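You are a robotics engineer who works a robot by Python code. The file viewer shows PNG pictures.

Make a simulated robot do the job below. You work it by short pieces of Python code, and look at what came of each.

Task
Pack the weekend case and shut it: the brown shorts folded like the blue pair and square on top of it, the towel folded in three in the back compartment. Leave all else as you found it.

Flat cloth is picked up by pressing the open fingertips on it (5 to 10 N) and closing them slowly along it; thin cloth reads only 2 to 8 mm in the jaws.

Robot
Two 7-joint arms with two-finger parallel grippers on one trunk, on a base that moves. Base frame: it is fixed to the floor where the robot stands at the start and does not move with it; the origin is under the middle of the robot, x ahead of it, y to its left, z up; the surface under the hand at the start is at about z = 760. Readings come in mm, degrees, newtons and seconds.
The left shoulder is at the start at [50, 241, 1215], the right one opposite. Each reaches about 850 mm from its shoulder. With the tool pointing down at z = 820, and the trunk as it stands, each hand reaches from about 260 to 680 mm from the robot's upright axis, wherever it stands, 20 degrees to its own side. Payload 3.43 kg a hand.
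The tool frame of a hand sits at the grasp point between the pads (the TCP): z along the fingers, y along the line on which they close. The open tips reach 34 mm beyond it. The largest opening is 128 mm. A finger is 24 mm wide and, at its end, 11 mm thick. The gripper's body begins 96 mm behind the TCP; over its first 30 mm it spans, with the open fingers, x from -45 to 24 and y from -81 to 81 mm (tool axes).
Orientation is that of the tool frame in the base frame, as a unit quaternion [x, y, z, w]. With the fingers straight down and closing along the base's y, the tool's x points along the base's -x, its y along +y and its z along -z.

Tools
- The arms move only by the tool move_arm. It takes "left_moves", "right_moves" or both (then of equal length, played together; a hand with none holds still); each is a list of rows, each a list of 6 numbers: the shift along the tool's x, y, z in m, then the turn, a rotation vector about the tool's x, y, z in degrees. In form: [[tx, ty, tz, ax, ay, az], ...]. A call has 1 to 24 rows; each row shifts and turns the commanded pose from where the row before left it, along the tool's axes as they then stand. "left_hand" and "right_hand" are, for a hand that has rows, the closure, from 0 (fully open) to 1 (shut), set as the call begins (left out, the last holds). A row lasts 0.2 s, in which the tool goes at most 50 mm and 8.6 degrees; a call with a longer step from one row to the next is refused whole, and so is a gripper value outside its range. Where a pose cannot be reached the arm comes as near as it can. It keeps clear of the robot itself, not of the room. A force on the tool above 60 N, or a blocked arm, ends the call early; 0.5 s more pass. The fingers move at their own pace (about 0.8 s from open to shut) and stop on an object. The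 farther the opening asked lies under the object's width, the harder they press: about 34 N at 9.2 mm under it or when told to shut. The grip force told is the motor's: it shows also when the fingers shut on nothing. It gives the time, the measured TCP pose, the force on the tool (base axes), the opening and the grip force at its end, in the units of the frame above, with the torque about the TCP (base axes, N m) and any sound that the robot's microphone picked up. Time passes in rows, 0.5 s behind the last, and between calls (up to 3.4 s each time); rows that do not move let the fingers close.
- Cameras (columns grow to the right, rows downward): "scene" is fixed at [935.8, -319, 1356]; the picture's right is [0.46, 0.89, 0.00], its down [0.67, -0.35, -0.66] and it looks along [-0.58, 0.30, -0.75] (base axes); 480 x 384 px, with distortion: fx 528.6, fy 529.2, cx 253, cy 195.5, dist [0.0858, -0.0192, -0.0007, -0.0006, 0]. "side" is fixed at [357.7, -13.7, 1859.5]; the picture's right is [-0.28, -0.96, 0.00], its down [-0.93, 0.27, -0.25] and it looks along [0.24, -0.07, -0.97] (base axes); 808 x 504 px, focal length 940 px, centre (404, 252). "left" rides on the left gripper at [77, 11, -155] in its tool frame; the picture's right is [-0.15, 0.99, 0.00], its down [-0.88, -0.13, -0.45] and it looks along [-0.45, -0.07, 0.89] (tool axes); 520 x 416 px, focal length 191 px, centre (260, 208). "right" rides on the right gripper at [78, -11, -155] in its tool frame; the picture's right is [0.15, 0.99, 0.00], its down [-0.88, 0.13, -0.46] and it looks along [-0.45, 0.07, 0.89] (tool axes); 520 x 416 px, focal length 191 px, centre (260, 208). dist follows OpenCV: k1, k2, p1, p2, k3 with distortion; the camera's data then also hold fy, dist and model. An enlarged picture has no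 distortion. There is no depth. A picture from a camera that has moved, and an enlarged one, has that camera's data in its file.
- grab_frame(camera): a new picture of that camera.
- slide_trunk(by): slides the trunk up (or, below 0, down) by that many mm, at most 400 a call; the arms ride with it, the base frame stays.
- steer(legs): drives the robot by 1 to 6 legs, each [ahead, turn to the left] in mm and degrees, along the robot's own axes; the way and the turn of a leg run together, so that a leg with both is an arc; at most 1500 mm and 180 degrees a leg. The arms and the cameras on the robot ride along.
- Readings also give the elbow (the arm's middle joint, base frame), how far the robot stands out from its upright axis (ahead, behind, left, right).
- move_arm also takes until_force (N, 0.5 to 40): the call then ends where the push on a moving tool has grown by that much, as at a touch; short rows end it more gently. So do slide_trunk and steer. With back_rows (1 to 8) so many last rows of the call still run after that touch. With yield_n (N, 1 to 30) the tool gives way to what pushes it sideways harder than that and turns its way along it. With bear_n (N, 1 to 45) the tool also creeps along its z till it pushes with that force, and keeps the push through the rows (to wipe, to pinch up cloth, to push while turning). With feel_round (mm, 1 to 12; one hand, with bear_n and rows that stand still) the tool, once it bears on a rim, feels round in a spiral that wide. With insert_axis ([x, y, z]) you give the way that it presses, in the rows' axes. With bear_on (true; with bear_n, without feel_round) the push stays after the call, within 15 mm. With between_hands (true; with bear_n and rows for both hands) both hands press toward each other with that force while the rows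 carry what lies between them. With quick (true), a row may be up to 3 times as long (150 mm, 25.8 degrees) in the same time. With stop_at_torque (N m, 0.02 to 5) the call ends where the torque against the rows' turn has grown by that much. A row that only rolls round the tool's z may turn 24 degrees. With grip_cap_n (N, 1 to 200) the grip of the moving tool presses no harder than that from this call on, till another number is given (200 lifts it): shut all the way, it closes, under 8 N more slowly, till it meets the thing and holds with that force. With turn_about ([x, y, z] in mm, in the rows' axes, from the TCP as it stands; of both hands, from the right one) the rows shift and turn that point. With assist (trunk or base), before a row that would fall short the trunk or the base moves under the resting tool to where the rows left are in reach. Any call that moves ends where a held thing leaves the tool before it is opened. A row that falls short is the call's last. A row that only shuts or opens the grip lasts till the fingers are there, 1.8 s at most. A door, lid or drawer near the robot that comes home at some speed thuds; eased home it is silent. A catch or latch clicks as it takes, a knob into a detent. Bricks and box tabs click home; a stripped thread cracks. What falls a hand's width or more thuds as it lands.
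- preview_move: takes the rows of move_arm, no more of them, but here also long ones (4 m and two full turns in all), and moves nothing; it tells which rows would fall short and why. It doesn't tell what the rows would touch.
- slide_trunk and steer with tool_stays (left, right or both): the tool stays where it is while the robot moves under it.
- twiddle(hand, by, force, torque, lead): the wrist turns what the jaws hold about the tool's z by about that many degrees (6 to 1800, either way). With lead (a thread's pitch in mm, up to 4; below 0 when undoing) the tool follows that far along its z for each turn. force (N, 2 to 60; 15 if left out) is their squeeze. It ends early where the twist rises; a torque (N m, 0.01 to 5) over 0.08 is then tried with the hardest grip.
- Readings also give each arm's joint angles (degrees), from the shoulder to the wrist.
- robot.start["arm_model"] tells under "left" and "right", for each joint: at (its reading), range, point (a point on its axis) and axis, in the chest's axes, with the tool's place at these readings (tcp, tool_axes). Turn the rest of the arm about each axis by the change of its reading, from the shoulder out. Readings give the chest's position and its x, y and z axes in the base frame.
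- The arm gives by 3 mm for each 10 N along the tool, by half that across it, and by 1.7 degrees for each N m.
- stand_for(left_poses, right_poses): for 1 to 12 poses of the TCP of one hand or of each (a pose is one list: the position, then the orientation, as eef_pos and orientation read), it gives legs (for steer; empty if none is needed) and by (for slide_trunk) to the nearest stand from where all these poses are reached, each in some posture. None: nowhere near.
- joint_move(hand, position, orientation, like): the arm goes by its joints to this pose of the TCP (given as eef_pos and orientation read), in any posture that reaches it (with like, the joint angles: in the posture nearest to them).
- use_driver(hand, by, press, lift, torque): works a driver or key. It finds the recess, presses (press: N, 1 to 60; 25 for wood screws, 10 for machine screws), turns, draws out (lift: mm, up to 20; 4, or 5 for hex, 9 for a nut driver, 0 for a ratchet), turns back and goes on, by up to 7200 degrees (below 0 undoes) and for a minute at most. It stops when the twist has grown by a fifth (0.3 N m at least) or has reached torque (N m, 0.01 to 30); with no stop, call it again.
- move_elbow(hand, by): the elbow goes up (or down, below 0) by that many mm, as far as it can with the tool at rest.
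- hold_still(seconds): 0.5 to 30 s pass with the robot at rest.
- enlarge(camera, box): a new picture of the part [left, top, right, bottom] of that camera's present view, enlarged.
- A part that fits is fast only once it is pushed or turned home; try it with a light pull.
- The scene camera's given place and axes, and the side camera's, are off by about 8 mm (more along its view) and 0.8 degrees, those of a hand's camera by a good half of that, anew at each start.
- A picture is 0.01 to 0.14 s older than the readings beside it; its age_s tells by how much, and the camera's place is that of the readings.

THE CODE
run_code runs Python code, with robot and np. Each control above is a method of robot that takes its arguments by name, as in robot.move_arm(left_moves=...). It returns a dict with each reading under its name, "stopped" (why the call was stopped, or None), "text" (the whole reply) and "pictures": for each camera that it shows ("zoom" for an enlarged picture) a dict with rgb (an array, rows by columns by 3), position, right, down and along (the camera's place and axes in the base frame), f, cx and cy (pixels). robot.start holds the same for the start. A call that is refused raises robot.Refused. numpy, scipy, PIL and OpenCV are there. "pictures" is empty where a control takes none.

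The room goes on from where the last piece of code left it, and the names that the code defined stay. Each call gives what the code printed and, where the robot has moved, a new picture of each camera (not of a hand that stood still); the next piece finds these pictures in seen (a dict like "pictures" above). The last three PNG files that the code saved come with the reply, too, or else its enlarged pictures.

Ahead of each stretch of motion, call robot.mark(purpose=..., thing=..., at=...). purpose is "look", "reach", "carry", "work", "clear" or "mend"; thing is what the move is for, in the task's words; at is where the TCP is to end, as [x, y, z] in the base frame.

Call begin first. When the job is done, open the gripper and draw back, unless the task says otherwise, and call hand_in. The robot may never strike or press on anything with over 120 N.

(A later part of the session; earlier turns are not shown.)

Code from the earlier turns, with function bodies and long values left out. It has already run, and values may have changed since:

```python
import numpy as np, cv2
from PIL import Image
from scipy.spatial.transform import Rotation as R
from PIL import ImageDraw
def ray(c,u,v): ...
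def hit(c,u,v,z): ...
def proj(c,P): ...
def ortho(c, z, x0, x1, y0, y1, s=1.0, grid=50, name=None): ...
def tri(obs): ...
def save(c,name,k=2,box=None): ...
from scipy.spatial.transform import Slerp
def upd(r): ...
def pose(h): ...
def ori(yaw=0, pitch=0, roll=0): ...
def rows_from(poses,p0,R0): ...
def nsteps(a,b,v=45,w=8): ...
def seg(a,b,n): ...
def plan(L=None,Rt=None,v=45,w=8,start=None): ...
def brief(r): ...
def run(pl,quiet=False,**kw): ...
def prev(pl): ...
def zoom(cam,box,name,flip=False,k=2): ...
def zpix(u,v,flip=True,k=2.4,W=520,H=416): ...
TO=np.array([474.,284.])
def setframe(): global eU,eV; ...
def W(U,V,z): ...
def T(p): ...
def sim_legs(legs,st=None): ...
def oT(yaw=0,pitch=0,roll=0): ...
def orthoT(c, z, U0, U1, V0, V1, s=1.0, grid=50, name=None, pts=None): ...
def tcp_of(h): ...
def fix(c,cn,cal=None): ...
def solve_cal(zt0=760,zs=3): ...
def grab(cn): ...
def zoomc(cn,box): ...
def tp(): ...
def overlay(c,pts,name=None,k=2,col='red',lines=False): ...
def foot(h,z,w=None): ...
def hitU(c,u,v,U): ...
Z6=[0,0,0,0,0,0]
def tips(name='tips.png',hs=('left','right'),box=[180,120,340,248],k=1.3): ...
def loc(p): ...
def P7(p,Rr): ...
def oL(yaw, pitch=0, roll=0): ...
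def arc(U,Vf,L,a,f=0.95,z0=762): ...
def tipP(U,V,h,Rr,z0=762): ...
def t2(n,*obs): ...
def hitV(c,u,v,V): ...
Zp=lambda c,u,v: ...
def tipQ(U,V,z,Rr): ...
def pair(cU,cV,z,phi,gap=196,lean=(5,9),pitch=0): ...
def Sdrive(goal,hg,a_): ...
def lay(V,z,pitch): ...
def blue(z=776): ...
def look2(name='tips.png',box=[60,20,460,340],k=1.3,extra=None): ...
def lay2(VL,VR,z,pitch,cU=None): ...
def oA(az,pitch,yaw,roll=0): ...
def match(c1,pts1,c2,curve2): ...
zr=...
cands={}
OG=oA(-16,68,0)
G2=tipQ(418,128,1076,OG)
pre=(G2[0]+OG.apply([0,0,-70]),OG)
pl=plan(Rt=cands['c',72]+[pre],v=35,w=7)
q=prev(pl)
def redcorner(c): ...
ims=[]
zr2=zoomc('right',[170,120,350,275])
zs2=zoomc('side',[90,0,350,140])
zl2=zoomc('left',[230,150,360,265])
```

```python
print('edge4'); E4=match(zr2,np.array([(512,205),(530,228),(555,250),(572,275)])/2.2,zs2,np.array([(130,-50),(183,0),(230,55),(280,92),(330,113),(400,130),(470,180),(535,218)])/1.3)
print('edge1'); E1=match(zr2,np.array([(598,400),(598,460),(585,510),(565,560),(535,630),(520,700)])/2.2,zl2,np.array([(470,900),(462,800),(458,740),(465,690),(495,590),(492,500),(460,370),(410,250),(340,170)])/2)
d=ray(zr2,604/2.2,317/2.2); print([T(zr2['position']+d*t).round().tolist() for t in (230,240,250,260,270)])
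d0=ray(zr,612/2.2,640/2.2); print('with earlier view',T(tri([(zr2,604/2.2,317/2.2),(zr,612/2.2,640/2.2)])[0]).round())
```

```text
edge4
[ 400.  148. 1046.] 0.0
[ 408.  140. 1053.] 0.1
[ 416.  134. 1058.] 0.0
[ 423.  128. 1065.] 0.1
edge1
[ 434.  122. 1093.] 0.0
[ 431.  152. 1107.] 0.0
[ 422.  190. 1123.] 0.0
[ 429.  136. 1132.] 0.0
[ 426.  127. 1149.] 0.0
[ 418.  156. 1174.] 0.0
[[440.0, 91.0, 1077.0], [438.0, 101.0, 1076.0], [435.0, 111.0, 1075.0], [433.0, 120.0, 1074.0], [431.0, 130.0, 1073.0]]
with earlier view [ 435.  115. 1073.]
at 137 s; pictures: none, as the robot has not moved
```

```python
G2=tipQ(424,140,1071,OG)
pl=plan(Rt=[G2],v=16); q=prev(pl)
if 'every row' in q['text']:
    r=run(pl,quiet=True); tp(); save(zoomc('right',[170,120,350,275]),'za.png',1.6)
    robot.mark(purpose='work',thing='towel (grip the second corner)',at=G2[0].round().tolist())
    r=upd(robot.move_arm(right_moves=[Z6]*3,right_hand=1)); brief(r); save(zoomc('right',[170,120,350,275]),'zb.png',1.6)
```

```text
every row is in reach
left UVz [ 432.8  177.5 1273.7] F [-2.4, 1.2, 1.5] w 2.7
right UVz [ 433.   108.9 1084.8] F [1.0, -3.0, 0.1] w 56.2
base UV [ 574. -389.] rel heading -15.3
t=141.5 stopped=None
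left: p=[886.6, 63.7, 1273.7] q=[-0.637, 0.671, -0.324, -0.197] F=[-2.4, 1.1, 1.6] w=2.7 g=34.1 el=[1144.0, 258.0, 1378.0] j=[122.4, -6.5, -94.3, 57.8, -103.8, 103.8, 74.1]
right: p=[894.0, 131.7, 1085.1] q=[0.686, 0.463, -0.465, 0.315] F=[0.9, -3.2, 0.2] w=2.7 g=34.2 el=[847.0, 491.0, 950.0] j=[26.6, -9.6, -46.8, 117.9, -35.5, -91.6, 34.2]
base=[1084.2, 612.9, -111.1] chest=[1081.0, 612.9, 1215.2] out=[620.0, 280.0, 300.0, 300.0]
right joints allow a turn about the tool's z of: [10.0, -320.0]
at 142 s; pictures: scene, right, side, za.png, zb.png
```

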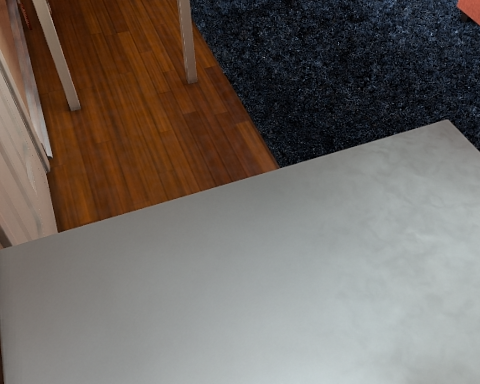

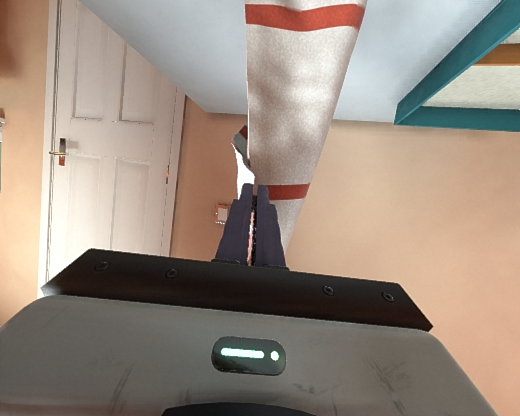

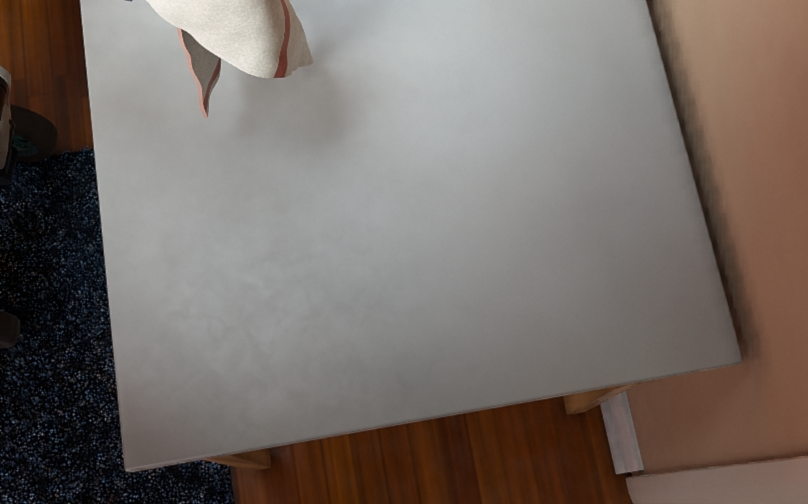

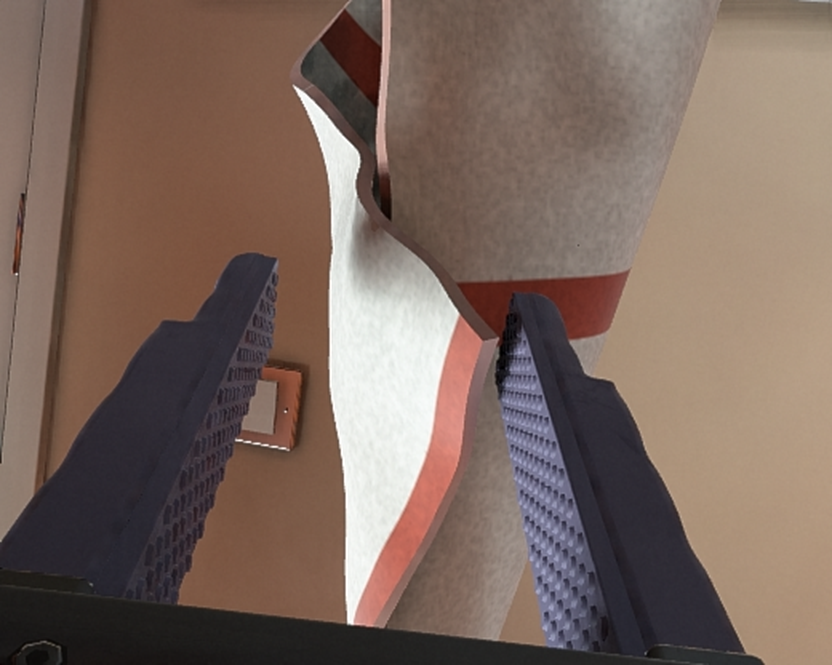

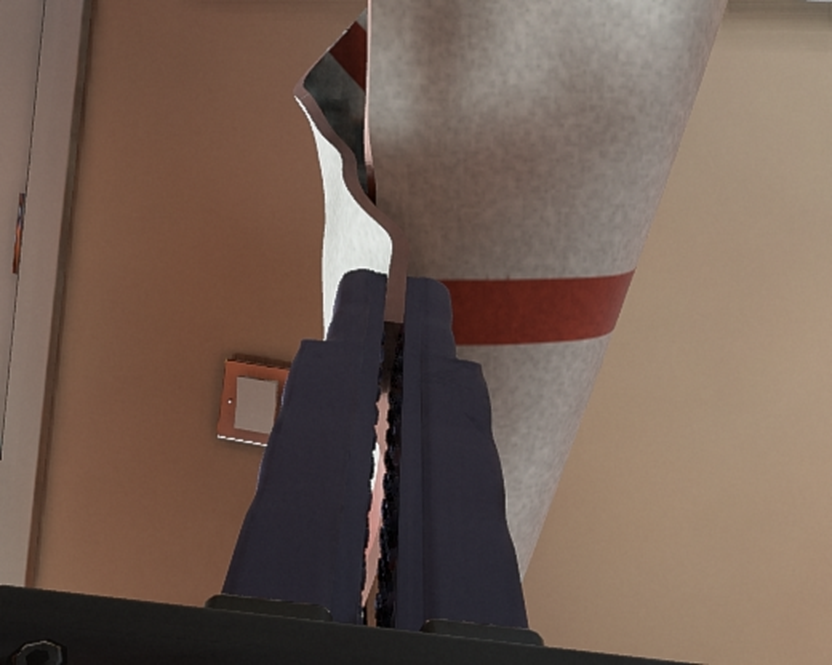

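```python
AZ=-15.3; FO=np.array([574.,-389.]); fx=np.array([np.sin(np.radians(AZ)),np.cos(np.radians(AZ))]); fy=np.array([fx[1],-fx[0]])
def F(x,y): return FO+x*fx+y*fy       # folding frame -> table frame
def Fi(p):
    t=T(p); q=t[:2]-FO; return np.array([q@fx,q@fy,t[2]])
def tipF(x,y,z,Rr): return tipQ(*F(x,y),z,Rr)
def tipnow(h): p,Rr=pose(h); return p+Rr.apply([0,0,34])
print(Fi(tipnow('left')).round(),Fi(tipnow('right')).round())
def hold(x,z,pitch,gap,y=0,rl=-32,rr=8): return tipF(x,y+gap/2,z,oA(AZ,pitch,90,rl)),tipF(x,y-gap/2,z,oA(AZ,pitch,90,rr))
L0=(tipnow('left'),pose('left')[1]);R0=(tipnow('right'),pose('right')[1])
eL,eR=hold(600,1225,55,200)
Lw=[];Rw=[]
for t in (.2,.4,.6,.8,1):
    sl=lambda a,b:Slerp([0,1],R.concatenate([a,b]))(t)
    c0=(Fi(L0[0])+Fi(R0[0]))/2; c=c0+(np.array([600,0,1225])-c0)*t
    v0=Fi(L0[0])-Fi(R0[0]); n0=np.linalg.norm(v0); u0=v0/n0; u1=np.array([0,1.,0]); om=np.arccos(u0@u1)
    u=(np.sin((1-t)*om)*u0+np.sin(t*om)*u1)/np.sin(om); g=n0+(200-n0)*t
    Lw.append(tipF(*(c+u*g/2),sl(L0[1],eL[1]))); Rw.append(tipF(*(c-u*g/2),sl(R0[1],eR[1])))
    print((c+u*g/2).round(),(c-u*g/2).round())
pl=plan(L=Lw,Rt=Rw,v=25,w=6); q=prev(pl)
```

```text
[ 604.   26. 1249.] [ 549.   -5. 1073.]
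[ 606.   50. 1256.] [ 556.  -33. 1092.]
[ 607.   71. 1255.] [ 565.  -58. 1118.]
[ 606.   87. 1249.] [ 575.  -78. 1150.]
[ 603.   97. 1238.] [ 587.  -93. 1186.]
[ 600.  100. 1225.] [ 600. -100. 1225.]
every row is in reach
at 142 s; pictures: scene, side
```

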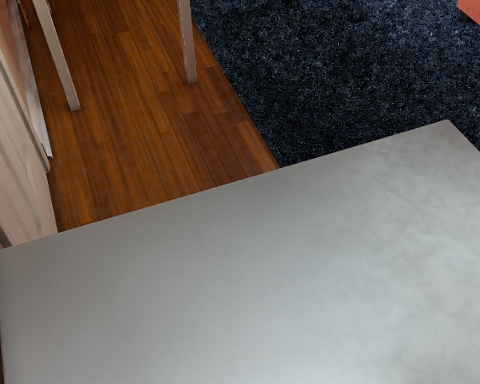

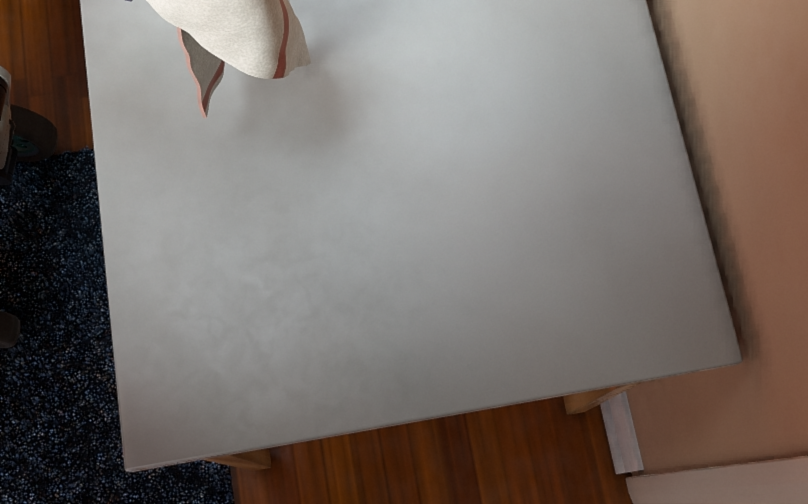

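```python
robot.mark(purpose='work',thing='towel (spread it between both hands)',at=eR[0].round().tolist())
r=run(pl); tp(); tips(box=[60,20,460,340])
```

```text
t=146.8 stopped=None
left: p=[987.2, 32.3, 1242.3] q=[0.282, 0.814, -0.393, -0.322] F=[-0.1, 3.4, 1.6] w=2.7 g=33.9 el=[1446.0, 230.0, 1311.0] j=[119.7, 53.6, -100.4, 108.7, -93.4, 40.1, -41.9]
right: p=[781.2, 116.4, 1245.0] q=[0.129, 0.876, -0.463, -0.025] F=[2.3, -3.1, 0.2] w=2.7 g=33.6 el=[677.0, 401.0, 1132.0] j=[71.0, 12.9, -31.8, 109.7, 27.9, -110.5, -49.5]
base=[1084.2, 612.9, -111.1] chest=[1080.9, 613.0, 1215.0] out=[610.0, 280.0, 540.0, 360.0]
left joints allow a turn about the tool's z of: [130.0, -210.0]
right joints allow a turn about the tool's z of: [230.0, -150.0]
left UVz [ 536.   198.5 1242.3] F [-0.1, 3.4, 1.6] w 2.7
right UVz [ 322.6  135.7 1245. ] F [2.3, -3.1, 0.2] w 2.7
base UV [ 574. -389.] rel heading -15.3
at 148 s; pictures: scene, right, left, side, tips.png
```

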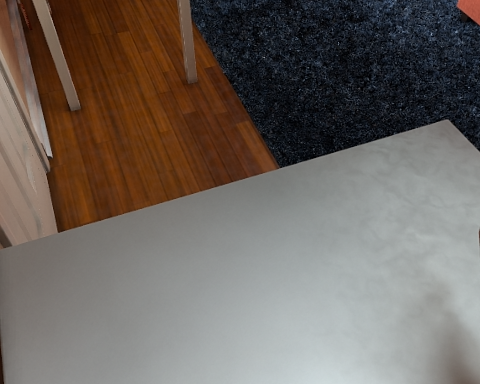

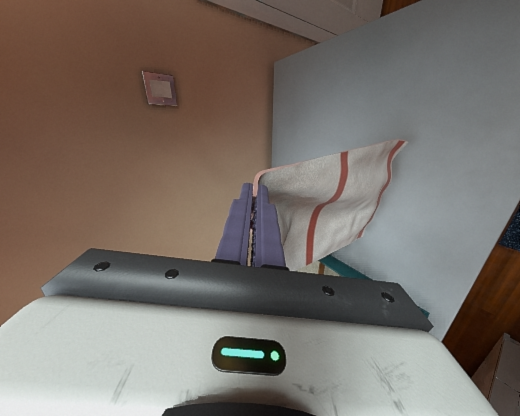

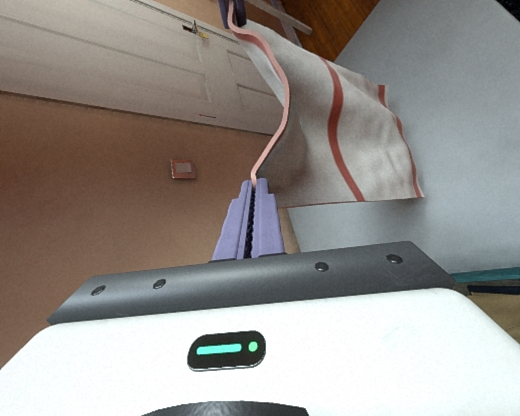

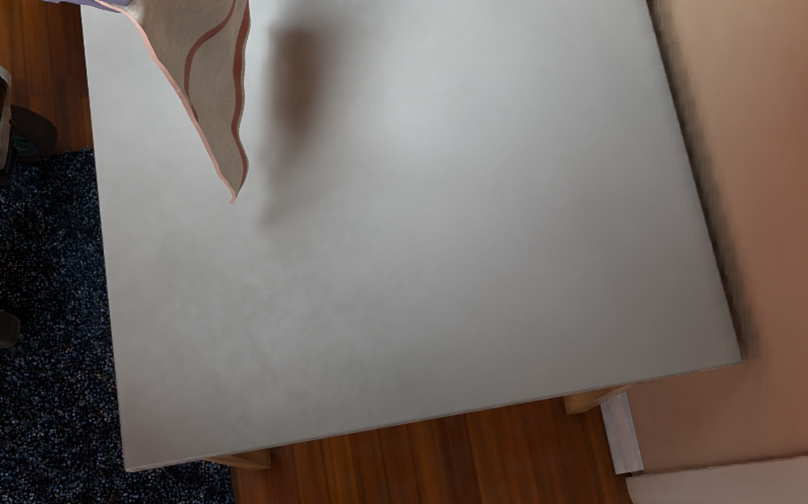

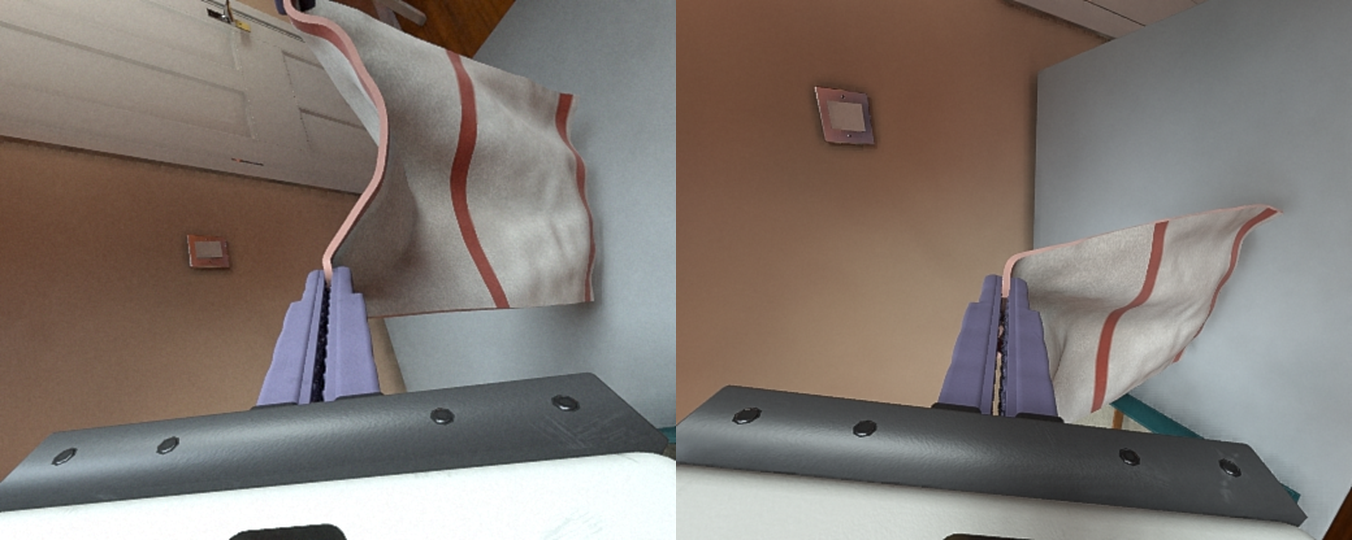

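```python
zl=zoomc('left',[190,0,450,215]); save(zl,'za.png',2.2)
zr=zoomc('right',[230,120,430,280]); save(zr,'zb.png',2.2)
zs=zoomc('side',[60,0,400,215]); save(zs,'zc.png',1.3)
```

```text
at 149 s; pictures: za.png, zb.png, zc.png
```

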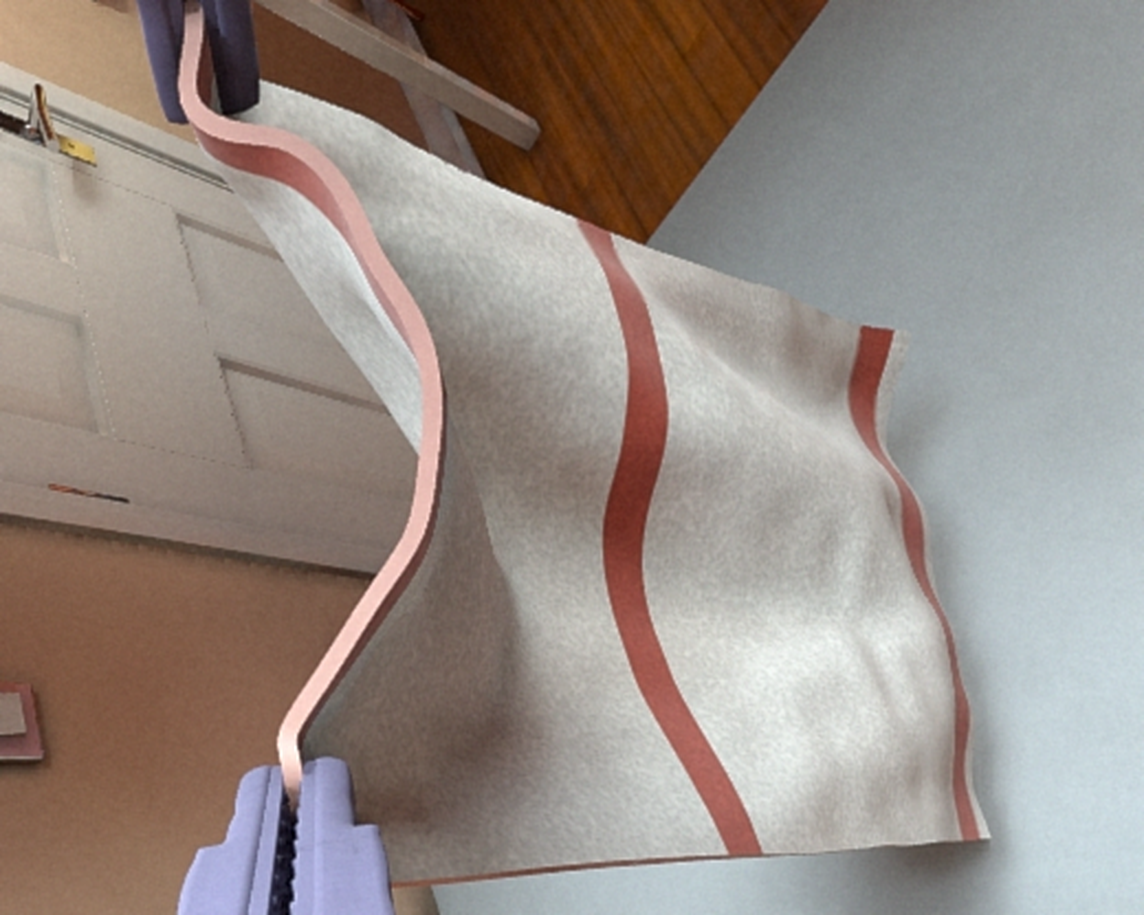

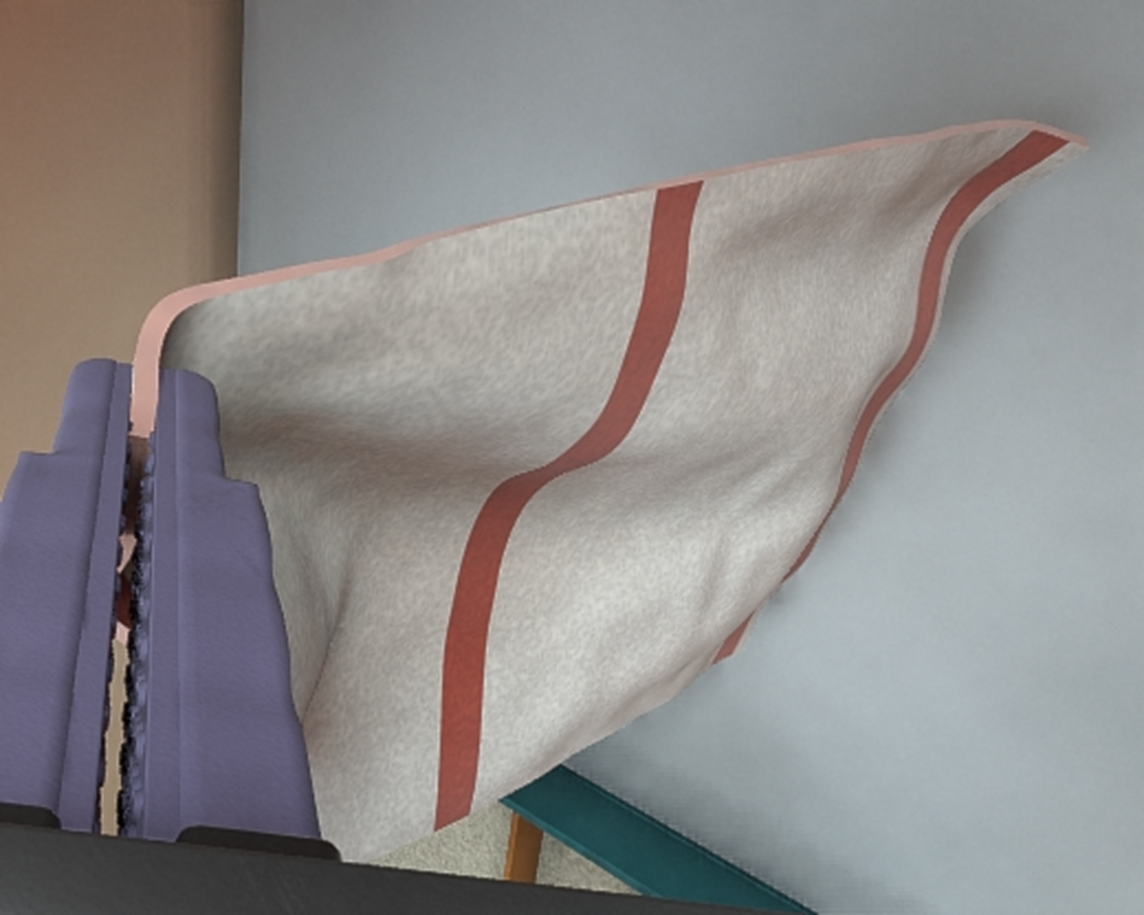

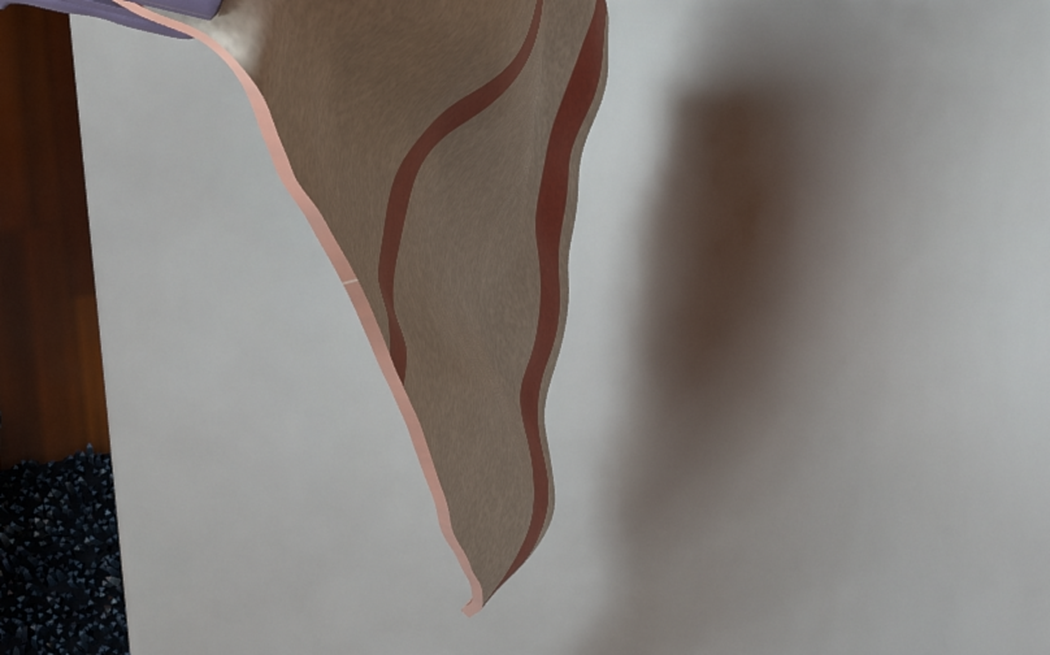

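```python
def t3(n,*obs):
    p,res=tri(list(obs)); print(n,Fi(p).round(),np.round(res,1)); return Fi(p)
a=t3('bottom right',(zl,909/2.2,331/2.2),(zr,1086/2.2,147/2.2),(zs,470/1.3,614/1.3))
b=t3('stripe right',(zl,594/2.2,228/2.2),(zr,680/2.2,186/2.2))
c=t3('stripe left',(zl,745/2.2,855/2.2),(zr,453/2.2,823/2.2))
d=t3('low stripe left',(zl,970/2.2,840/2.2),(zr,722/2.2,660/2.2))
print(Fi(tipnow('left')).round(),Fi(tipnow('right')).round(),np.linalg.norm(b-c),np.linalg.norm(a-d),np.linalg.norm(a-b))
```

```text
bottom right [ 592. -140.  838.] [1.1 1.4 1.4]
stripe right [ 610. -131. 1055.] [0.3 0.3]
stripe left [ 600.  121. 1043.] [1.6 1.6]
low stripe left [607. 121. 840.] [1.6 1.6]
[ 600.  100. 1226.] [ 600.  -99. 1226.] 252.68942584678666 260.82241760747024 218.25394058932605
at 149 s; pictures: none, as the robot has not moved
```

```python
robot.mark(purpose='carry',thing='towel (lay it on the table)',at=hold(500,910,15,226)[1][0].round().tolist())
r=upd(robot.steer(legs=[[110,0]])); tp(); print(Fi(tipnow('left')).round(),Fi(tipnow('right')).round())
WP=[hold(790,1172,55,226),hold(755,1145,52,226),hold(700,1112,48,226),hold(630,1050,40,226),hold(560,975,28,226),hold(505,910,15,226)]
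pl=plan(L=[w[0] for w in WP],Rt=[w[1] for w in WP],v=24,w=6); q=prev(pl)
```

```text
left UVz [ 507.5  304.4 1242.3] F [0.2, 3.8, 2.2] w 2.7
right UVz [ 294.5  242.4 1245.2] F [1.1, -1.7, 0.7] w 2.7
base UV [ 542. -282.] rel heading -15.6
[ 710.  101. 1226.] [ 710.  -98. 1226.]
every row is in reach
at 151 s; pictures: scene, right, left, side
```

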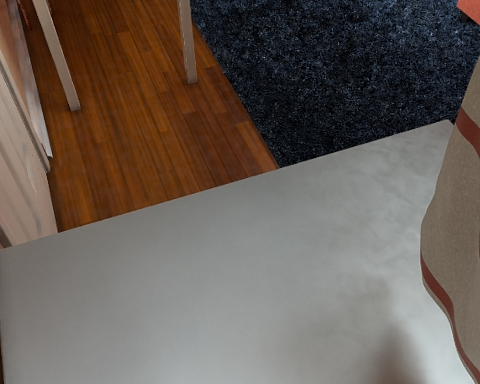

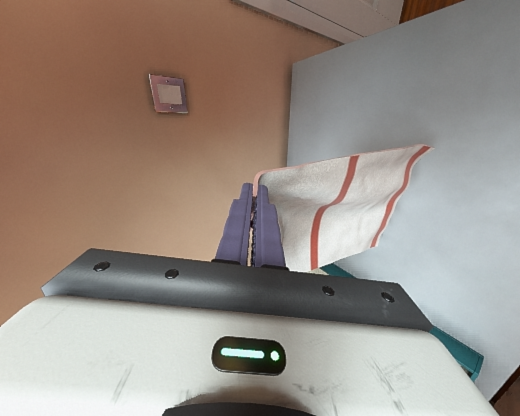

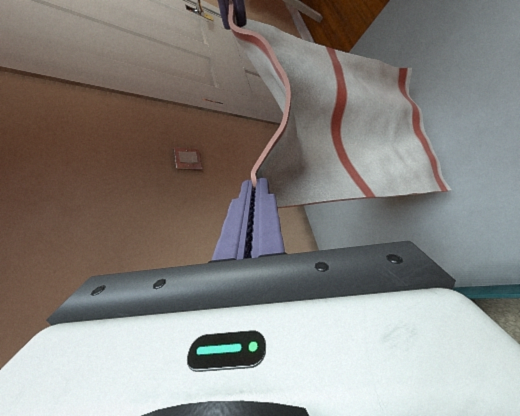

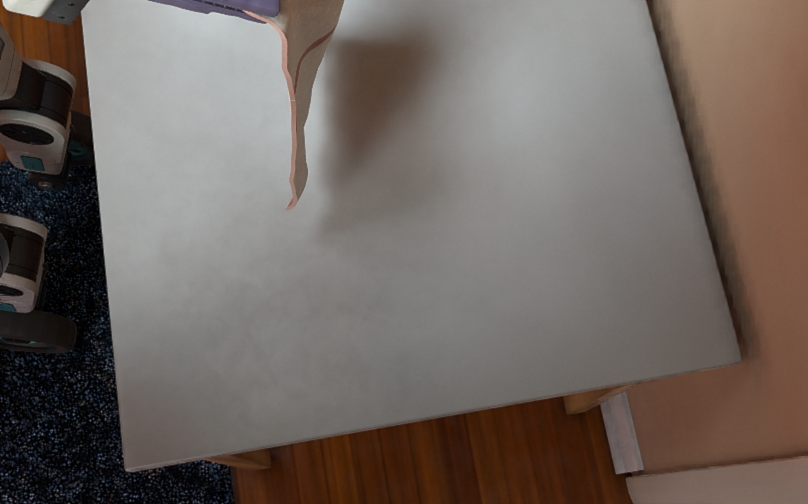

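```python
def orthoF(c,z,x0,x1,y0,y1,s=1.5,grid=50,name=None,pts=None):
    xs=np.arange(x1,x0,-1/s); ys=np.arange(y1,y0,-1/s); X,Y=np.meshgrid(xs,ys,indexing='ij')
    U=FO[0]+X*fx[0]+Y*fy[0]; V=FO[1]+X*fx[1]+Y*fy[1]
    P=np.stack([TO[0]+U*eU[0]+V*eV[0],TO[1]+U*eU[1]+V*eV[1],np.full_like(U,z)],-1); uv=proj(c,P).astype(np.float32)
    I=Image.fromarray(cv2.remap(c['rgb'],uv[...,0],uv[...,1],cv2.INTER_CUBIC)); d=ImageDraw.Draw(I,'RGBA')
    for x in range(int(np.ceil(x0/grid)*grid),int(x1)+1,grid): r=(x1-x)*s; d.line([(0,r),(I.width,r)],fill=(0,160,255,80)); d.text((2,r-11),f'x{x}',fill=(0,0,255,255))
    for y in range(int(np.ceil(y0/grid)*grid),int(y1)+1,grid): cc=(y1-y)*s; d.line([(cc,0),(cc,I.height)],fill=(0,160,255,80)); d.text((cc+2,2),f'y{y}',fill=(0,0,255,255))
    if name: I.save(name)
    return I
r=run(pl); tp()
def maps(z=765,x0=400,x1=860,name='o.png'):
    ims=[np.array(orthoF(grab(c),z,x0,x1,-200,200,1.25)) for c in('side','left','right')]; Image.fromarray(np.hstack(ims)).save(name)
maps()
```

```text
t=160.3 stopped=None
left: p=[1027.0, 102.1, 937.8] q=[0.209, 0.93, -0.073, -0.292] F=[-1.1, 2.4, 1.0] w=2.7 g=34.3 el=[1447.0, 138.0, 1223.0] j=[96.8, 64.1, -116.2, 129.5, -99.6, 37.6, -28.6]
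right: p=[795.0, 192.7, 942.2] q=[0.172, 0.974, -0.138, 0.045] F=[-0.1, -1.7, 1.2] w=2.7 g=33.8 el=[563.0, 426.0, 1054.0] j=[48.6, 37.5, -55.9, 130.1, 55.1, -102.4, -17.0]
base=[1041.7, 509.6, -111.4] chest=[1041.2, 509.7, 1214.3] out=[430.0, 280.0, 580.0, 490.0]
left joints allow a turn about the tool's z of: [150.0, -200.0]
right joints allow a turn about the tool's z of: [200.0, -170.0]
left UVz [568.6 125.1 937.8] F [-1.1, 2.4, 1.0] w 2.7
right UVz [328.6  58.4 942.2] F [-0.1, -1.7, 1.2] w 2.7
base UV [ 542. -282.] rel heading -15.6
at 161 s; pictures: scene, right, left, side, o.png
```

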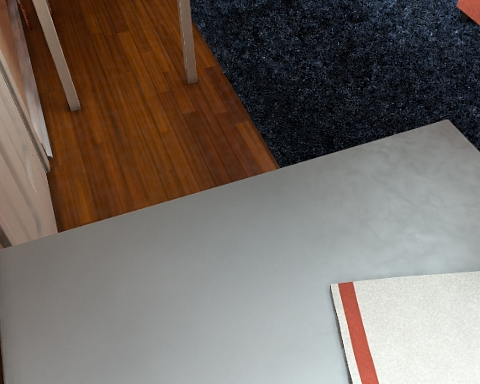

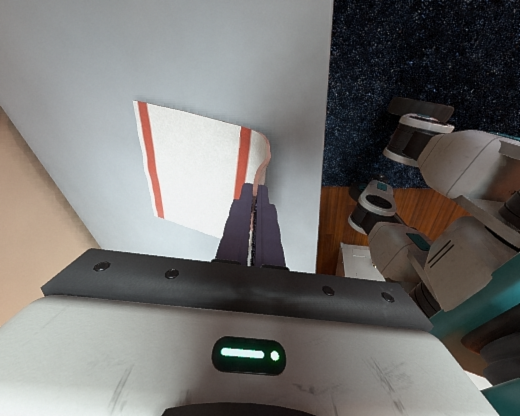

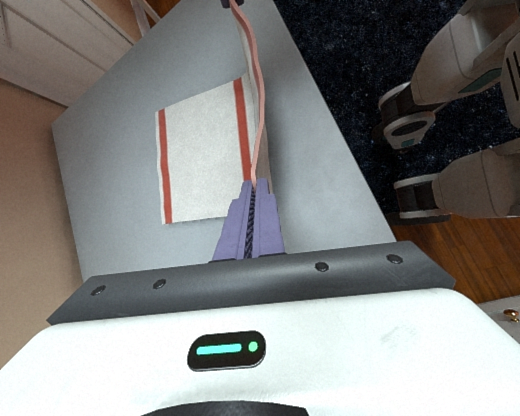

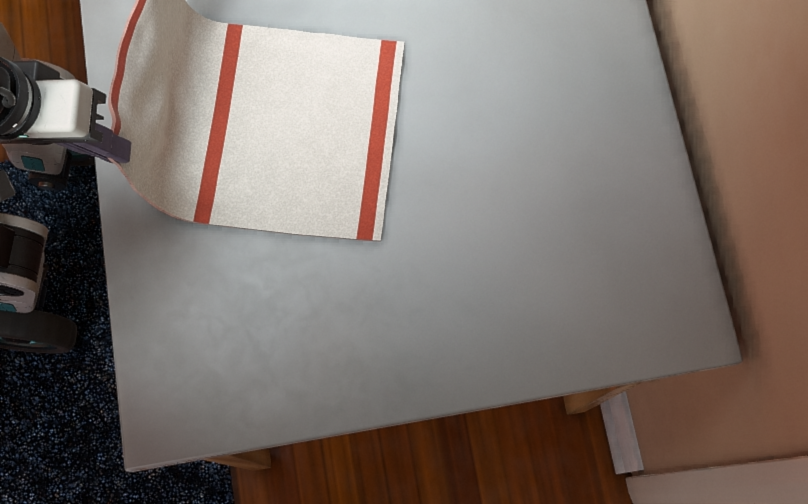

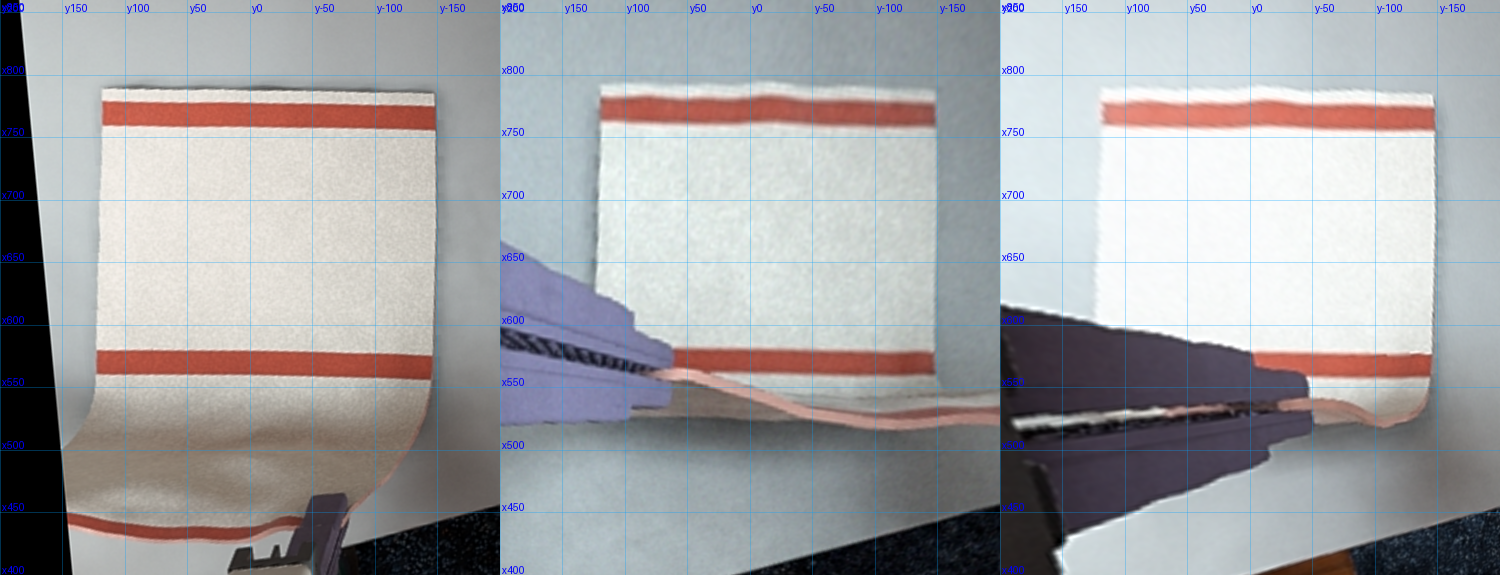

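```python
def hold2(x,z,pitch,gap=232,y=-12,rl=-32,rr=8,dx=2): return tipF(x+dx,y+gap/2,z,oA(AZ-1,pitch,90,rl)),tipF(x-dx,y-gap/2,z,oA(AZ-1,pitch,90,rr))
WP=[hold2(512,882,8,229,-5),hold2(534,856,-2,231,-10),hold2(563,828,-12),hold2(587,804,-20),hold2(600,788,-24)]
pl=plan(L=[w[0] for w in WP],Rt=[w[1] for w in WP],v=16,w=5); q=prev(pl)
if 'every row' in q['text']:
    robot.mark(purpose='work',thing='towel (fold the first third over)',at=WP[-1][1][0].round().tolist())
    r=run(pl); tp(); maps(772); tips(box=[100,60,420,316])
```

```text
every row is in reach
t=163.7 stopped=None
left: p=[976.7, -4.1, 814.3] q=[0.124, 0.934, 0.246, -0.227] F=[-2.2, 1.2, 1.5] w=2.7 g=33.8 el=[1240.0, 79.0, 1126.0] j=[73.2, 22.1, -104.6, 45.0, -46.6, 76.1, -74.1]
right: p=[740.4, 89.1, 819.8] q=[0.202, 0.956, 0.188, 0.104] F=[0.3, 0.3, -0.7] w=2.7 g=33.8 el=[659.0, 312.0, 1073.0] j=[60.2, 11.5, -59.3, 45.2, 71.4, -101.8, -58.7]
base=[1041.7, 509.6, -111.4] chest=[1041.2, 509.7, 1216.3] out=[650.0, 280.0, 400.0, 360.0]
left joints allow a turn about the tool's z of: [100.0, -260.0]
right joints allow a turn about the tool's z of: [240.0, -110.0]
left UVz [529.2 235.8 814.3] F [-2.2, 1.2, 1.5] w 2.7
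right UVz [284.7 167.  819.8] F [0.3, 0.3, -0.7] w 2.7
base UV [ 542. -282.] rel heading -15.6
at 164 s; pictures: scene, right, left, side, o.png, tips.png
```

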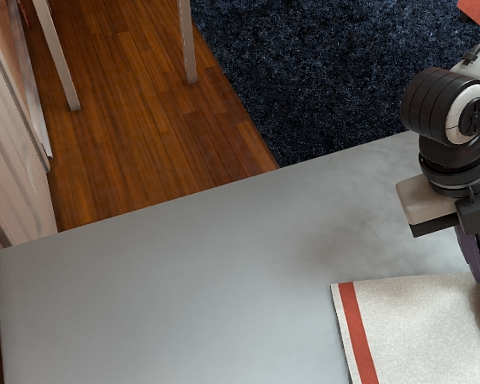

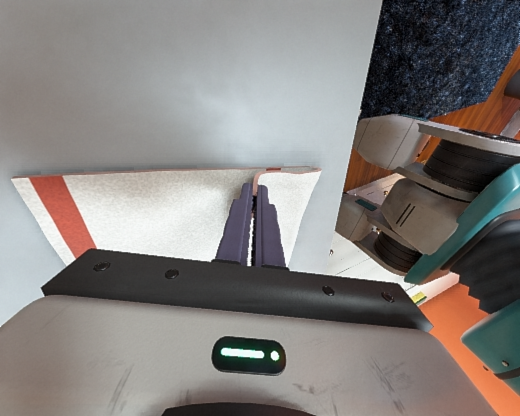

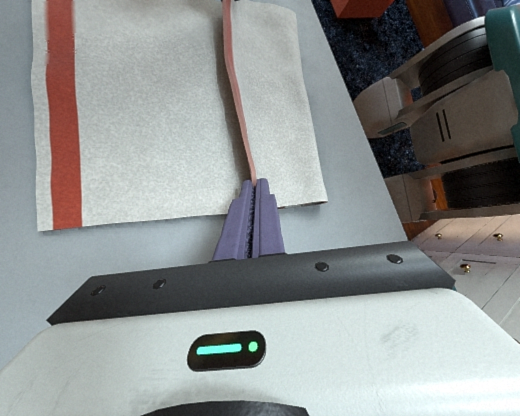

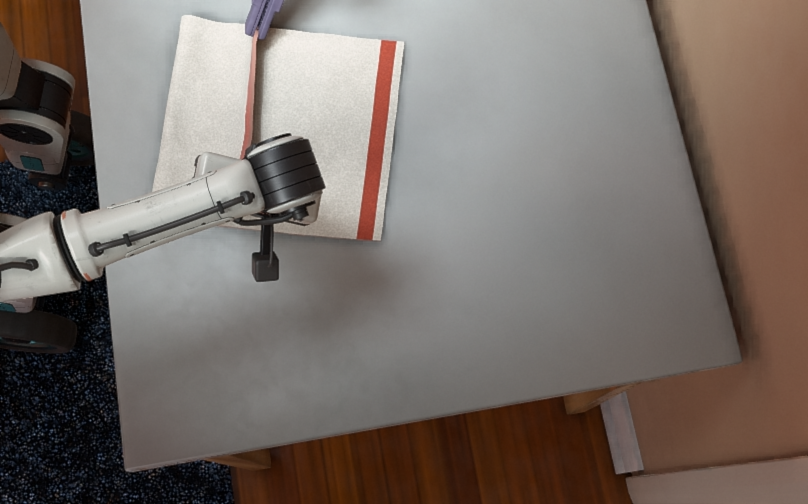

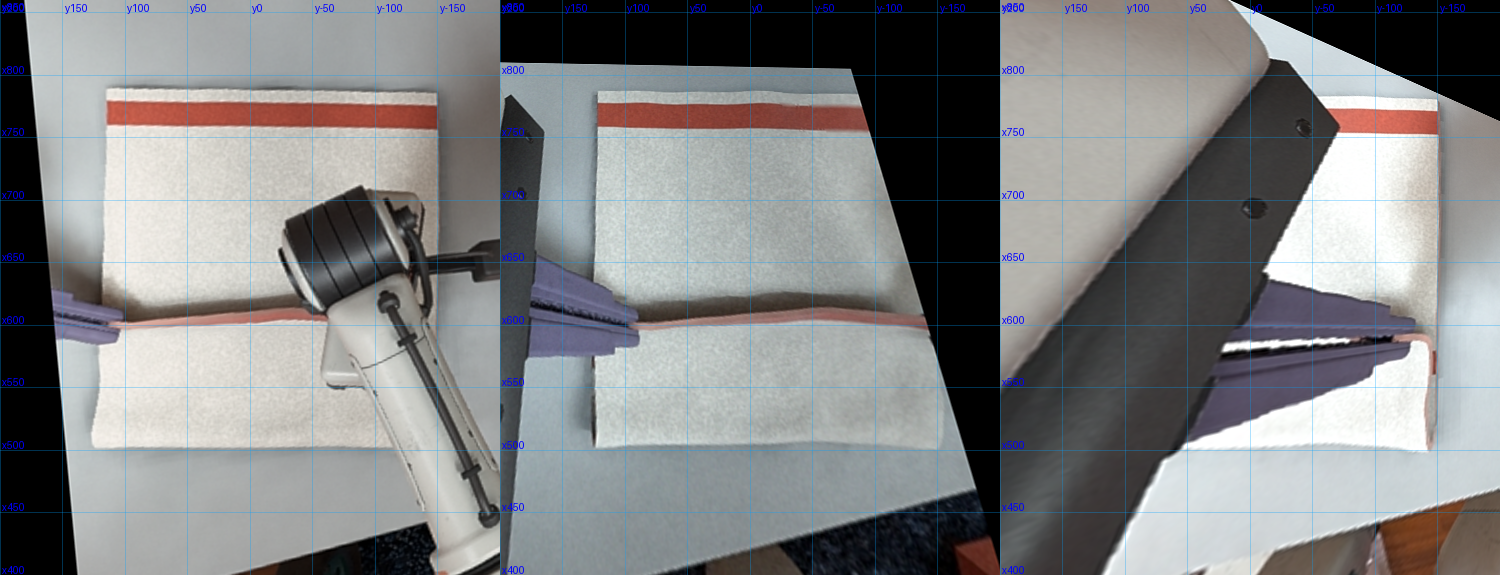

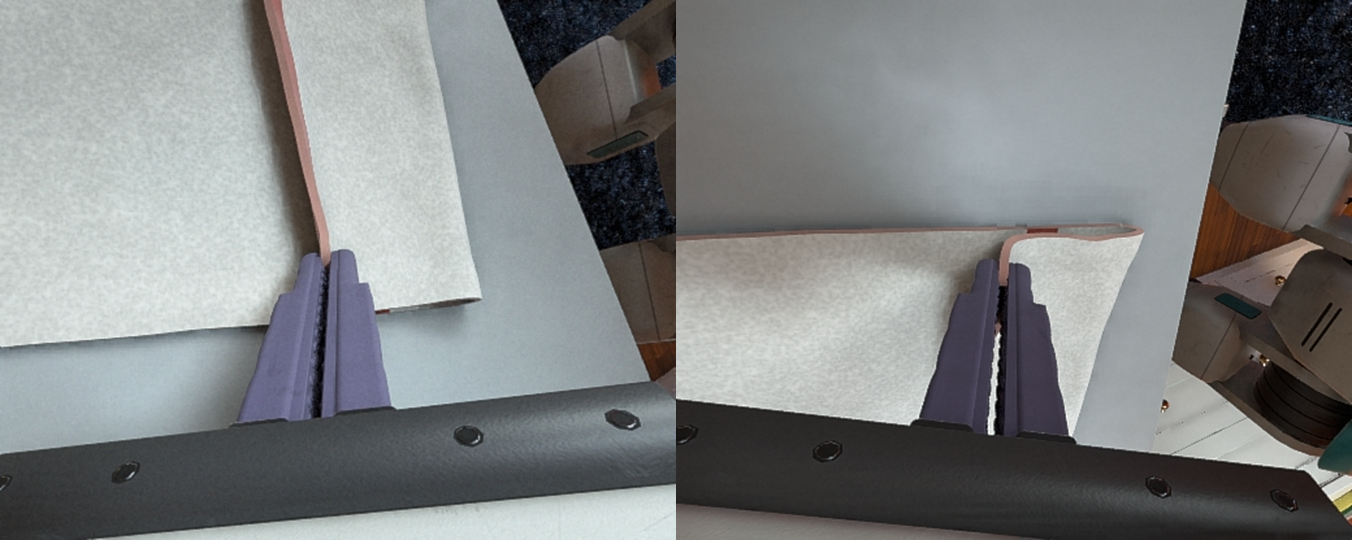

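```python
robot.mark(purpose='clear',thing='towel (let go of the first third)',at=tipF(690,-122,830,oA(AZ,0,90))[0].round().tolist())
r=upd(robot.move_arm(left_moves=[Z6]*2,right_moves=[Z6]*2,left_hand=1-52/128,right_hand=1-52/128))
OV=oA(AZ-1,0,90)
Lw=[tipF(620,110,822,oA(AZ-1,-16,90,-24)),tipF(660,100,835,oA(AZ-1,-4,90,-8)),tipF(690,96,830,oA(AZ-1,2,90,0))]
Rw=[tipF(616,-130,822,oA(AZ-1,-16,90,6)),tipF(656,-125,835,oA(AZ-1,-4,90,2)),tipF(686,-122,830,oA(AZ-1,2,90,0))]
pl=plan(L=Lw,Rt=Rw,v=22,w=7); q=prev(pl)
if 'every row' in q['text']:
    r=run(pl,quiet=True)
    robot.mark(purpose='reach',thing='towel (far edge)',at=tipF(770,-122,763,OV)[0].round().tolist())
    r=upd(robot.steer(legs=[[75,0]])); brief(r); tp(); print(Fi(tipnow('left')).round(),Fi(tipnow('right')).round()); maps(768)
```

```text
every row is in reach
t=168.6 stopped=None
left: p=[899.0, -135.9, 864.0] q=[0.193, 0.981, -0.016, -0.002] F=[-0.7, 1.2, 0.4] w=51.9 g=0.1 el=[1143.0, 5.0, 1220.0] j=[93.0, 9.5, -122.0, 59.0, -71.4, 63.8, -46.5]
right: p=[697.5, -54.2, 863.6] q=[0.191, 0.982, -0.015, 0.001] F=[-1.1, -1.0, 0.6] w=51.5 g=0.1 el=[614.0, 242.0, 1086.0] j=[63.3, 14.8, -62.4, 62.9, 57.1, -93.0, -48.5]
base=[1013.4, 436.0, -110.9] chest=[1013.5, 437.6, 1215.0] out=[640.0, 280.0, 350.0, 380.0]
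left UVz [465.3 374.8 864. ] F [-0.7, 1.2, 0.4] w 51.9
right UVz [256.5 313.9 863.6] F [-1.1, -1.0, 0.6] w 51.5
base UV [ 521. -206.] rel heading -15.1
[767.  97. 830.] [ 763. -120.  830.]
at 169 s; pictures: scene, right, left, side, o.png
```

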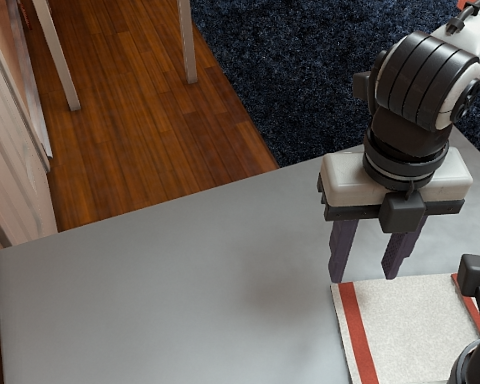

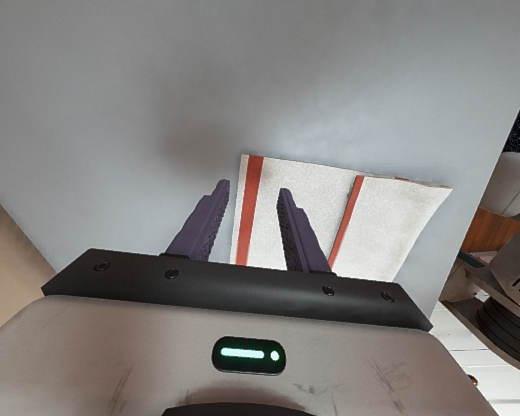

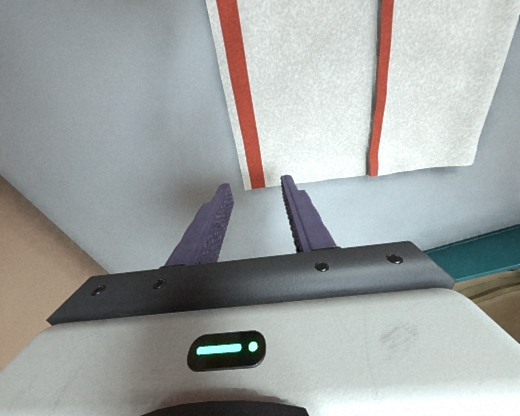

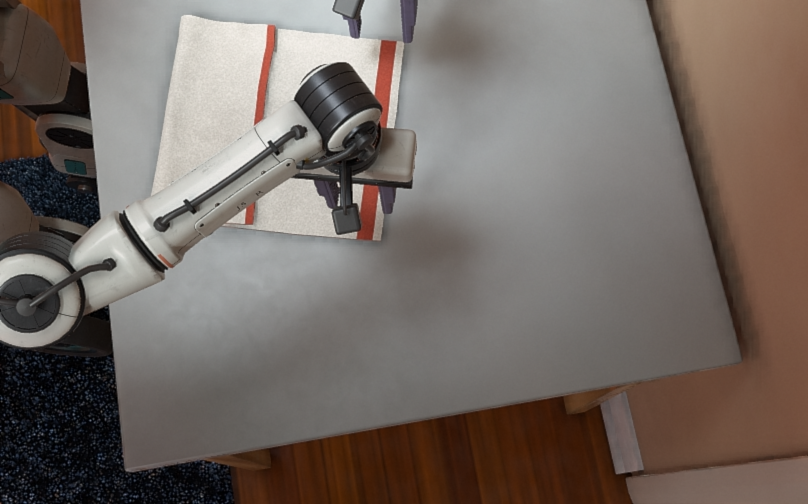

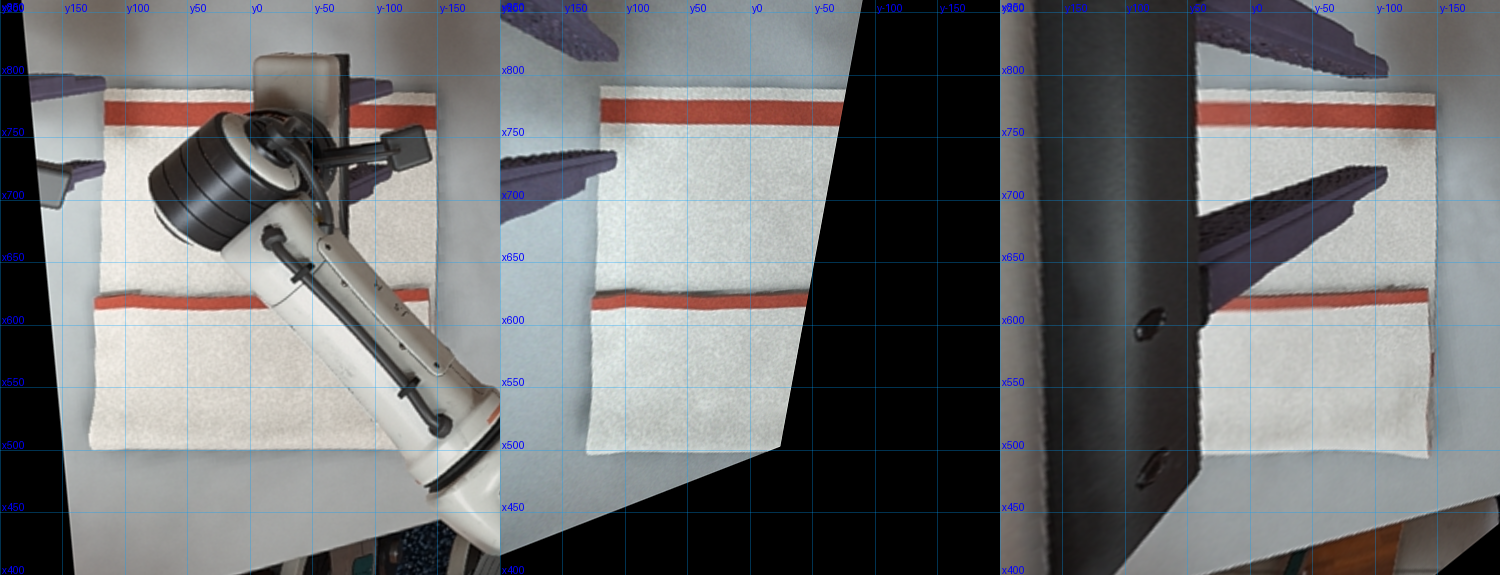

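```python
OV=oA(AZ-1,-1.5,90)
pl=plan(L=[tipF(772,95,769,OV)],Rt=[tipF(768,-122,769,OV)],v=18); q=prev(pl)
if 'every row' in q['text']:
    r=run(pl,quiet=True)
    r=upd(robot.move_arm(left_moves=[Z6]*6,right_moves=[Z6]*6,bear_n=7)); tp(); print(Fi(tipnow('left')).round(1),Fi(tipnow('right')).round(1)); tips()
```

```text
every row is in reach
left UVz [462.1 381.9 797.3] F [-1.2, 0.3, 4.6] w 51.9
right UVz [253.1 320.7 796.9] F [0.2, -1.9, 5.0] w 51.5
base UV [ 521. -205.] rel heading -15.1
[772.2  95.4 763.3] [ 768.4 -122.4  762.9]
at 171 s; pictures: scene, right, left, side, tips.png
```

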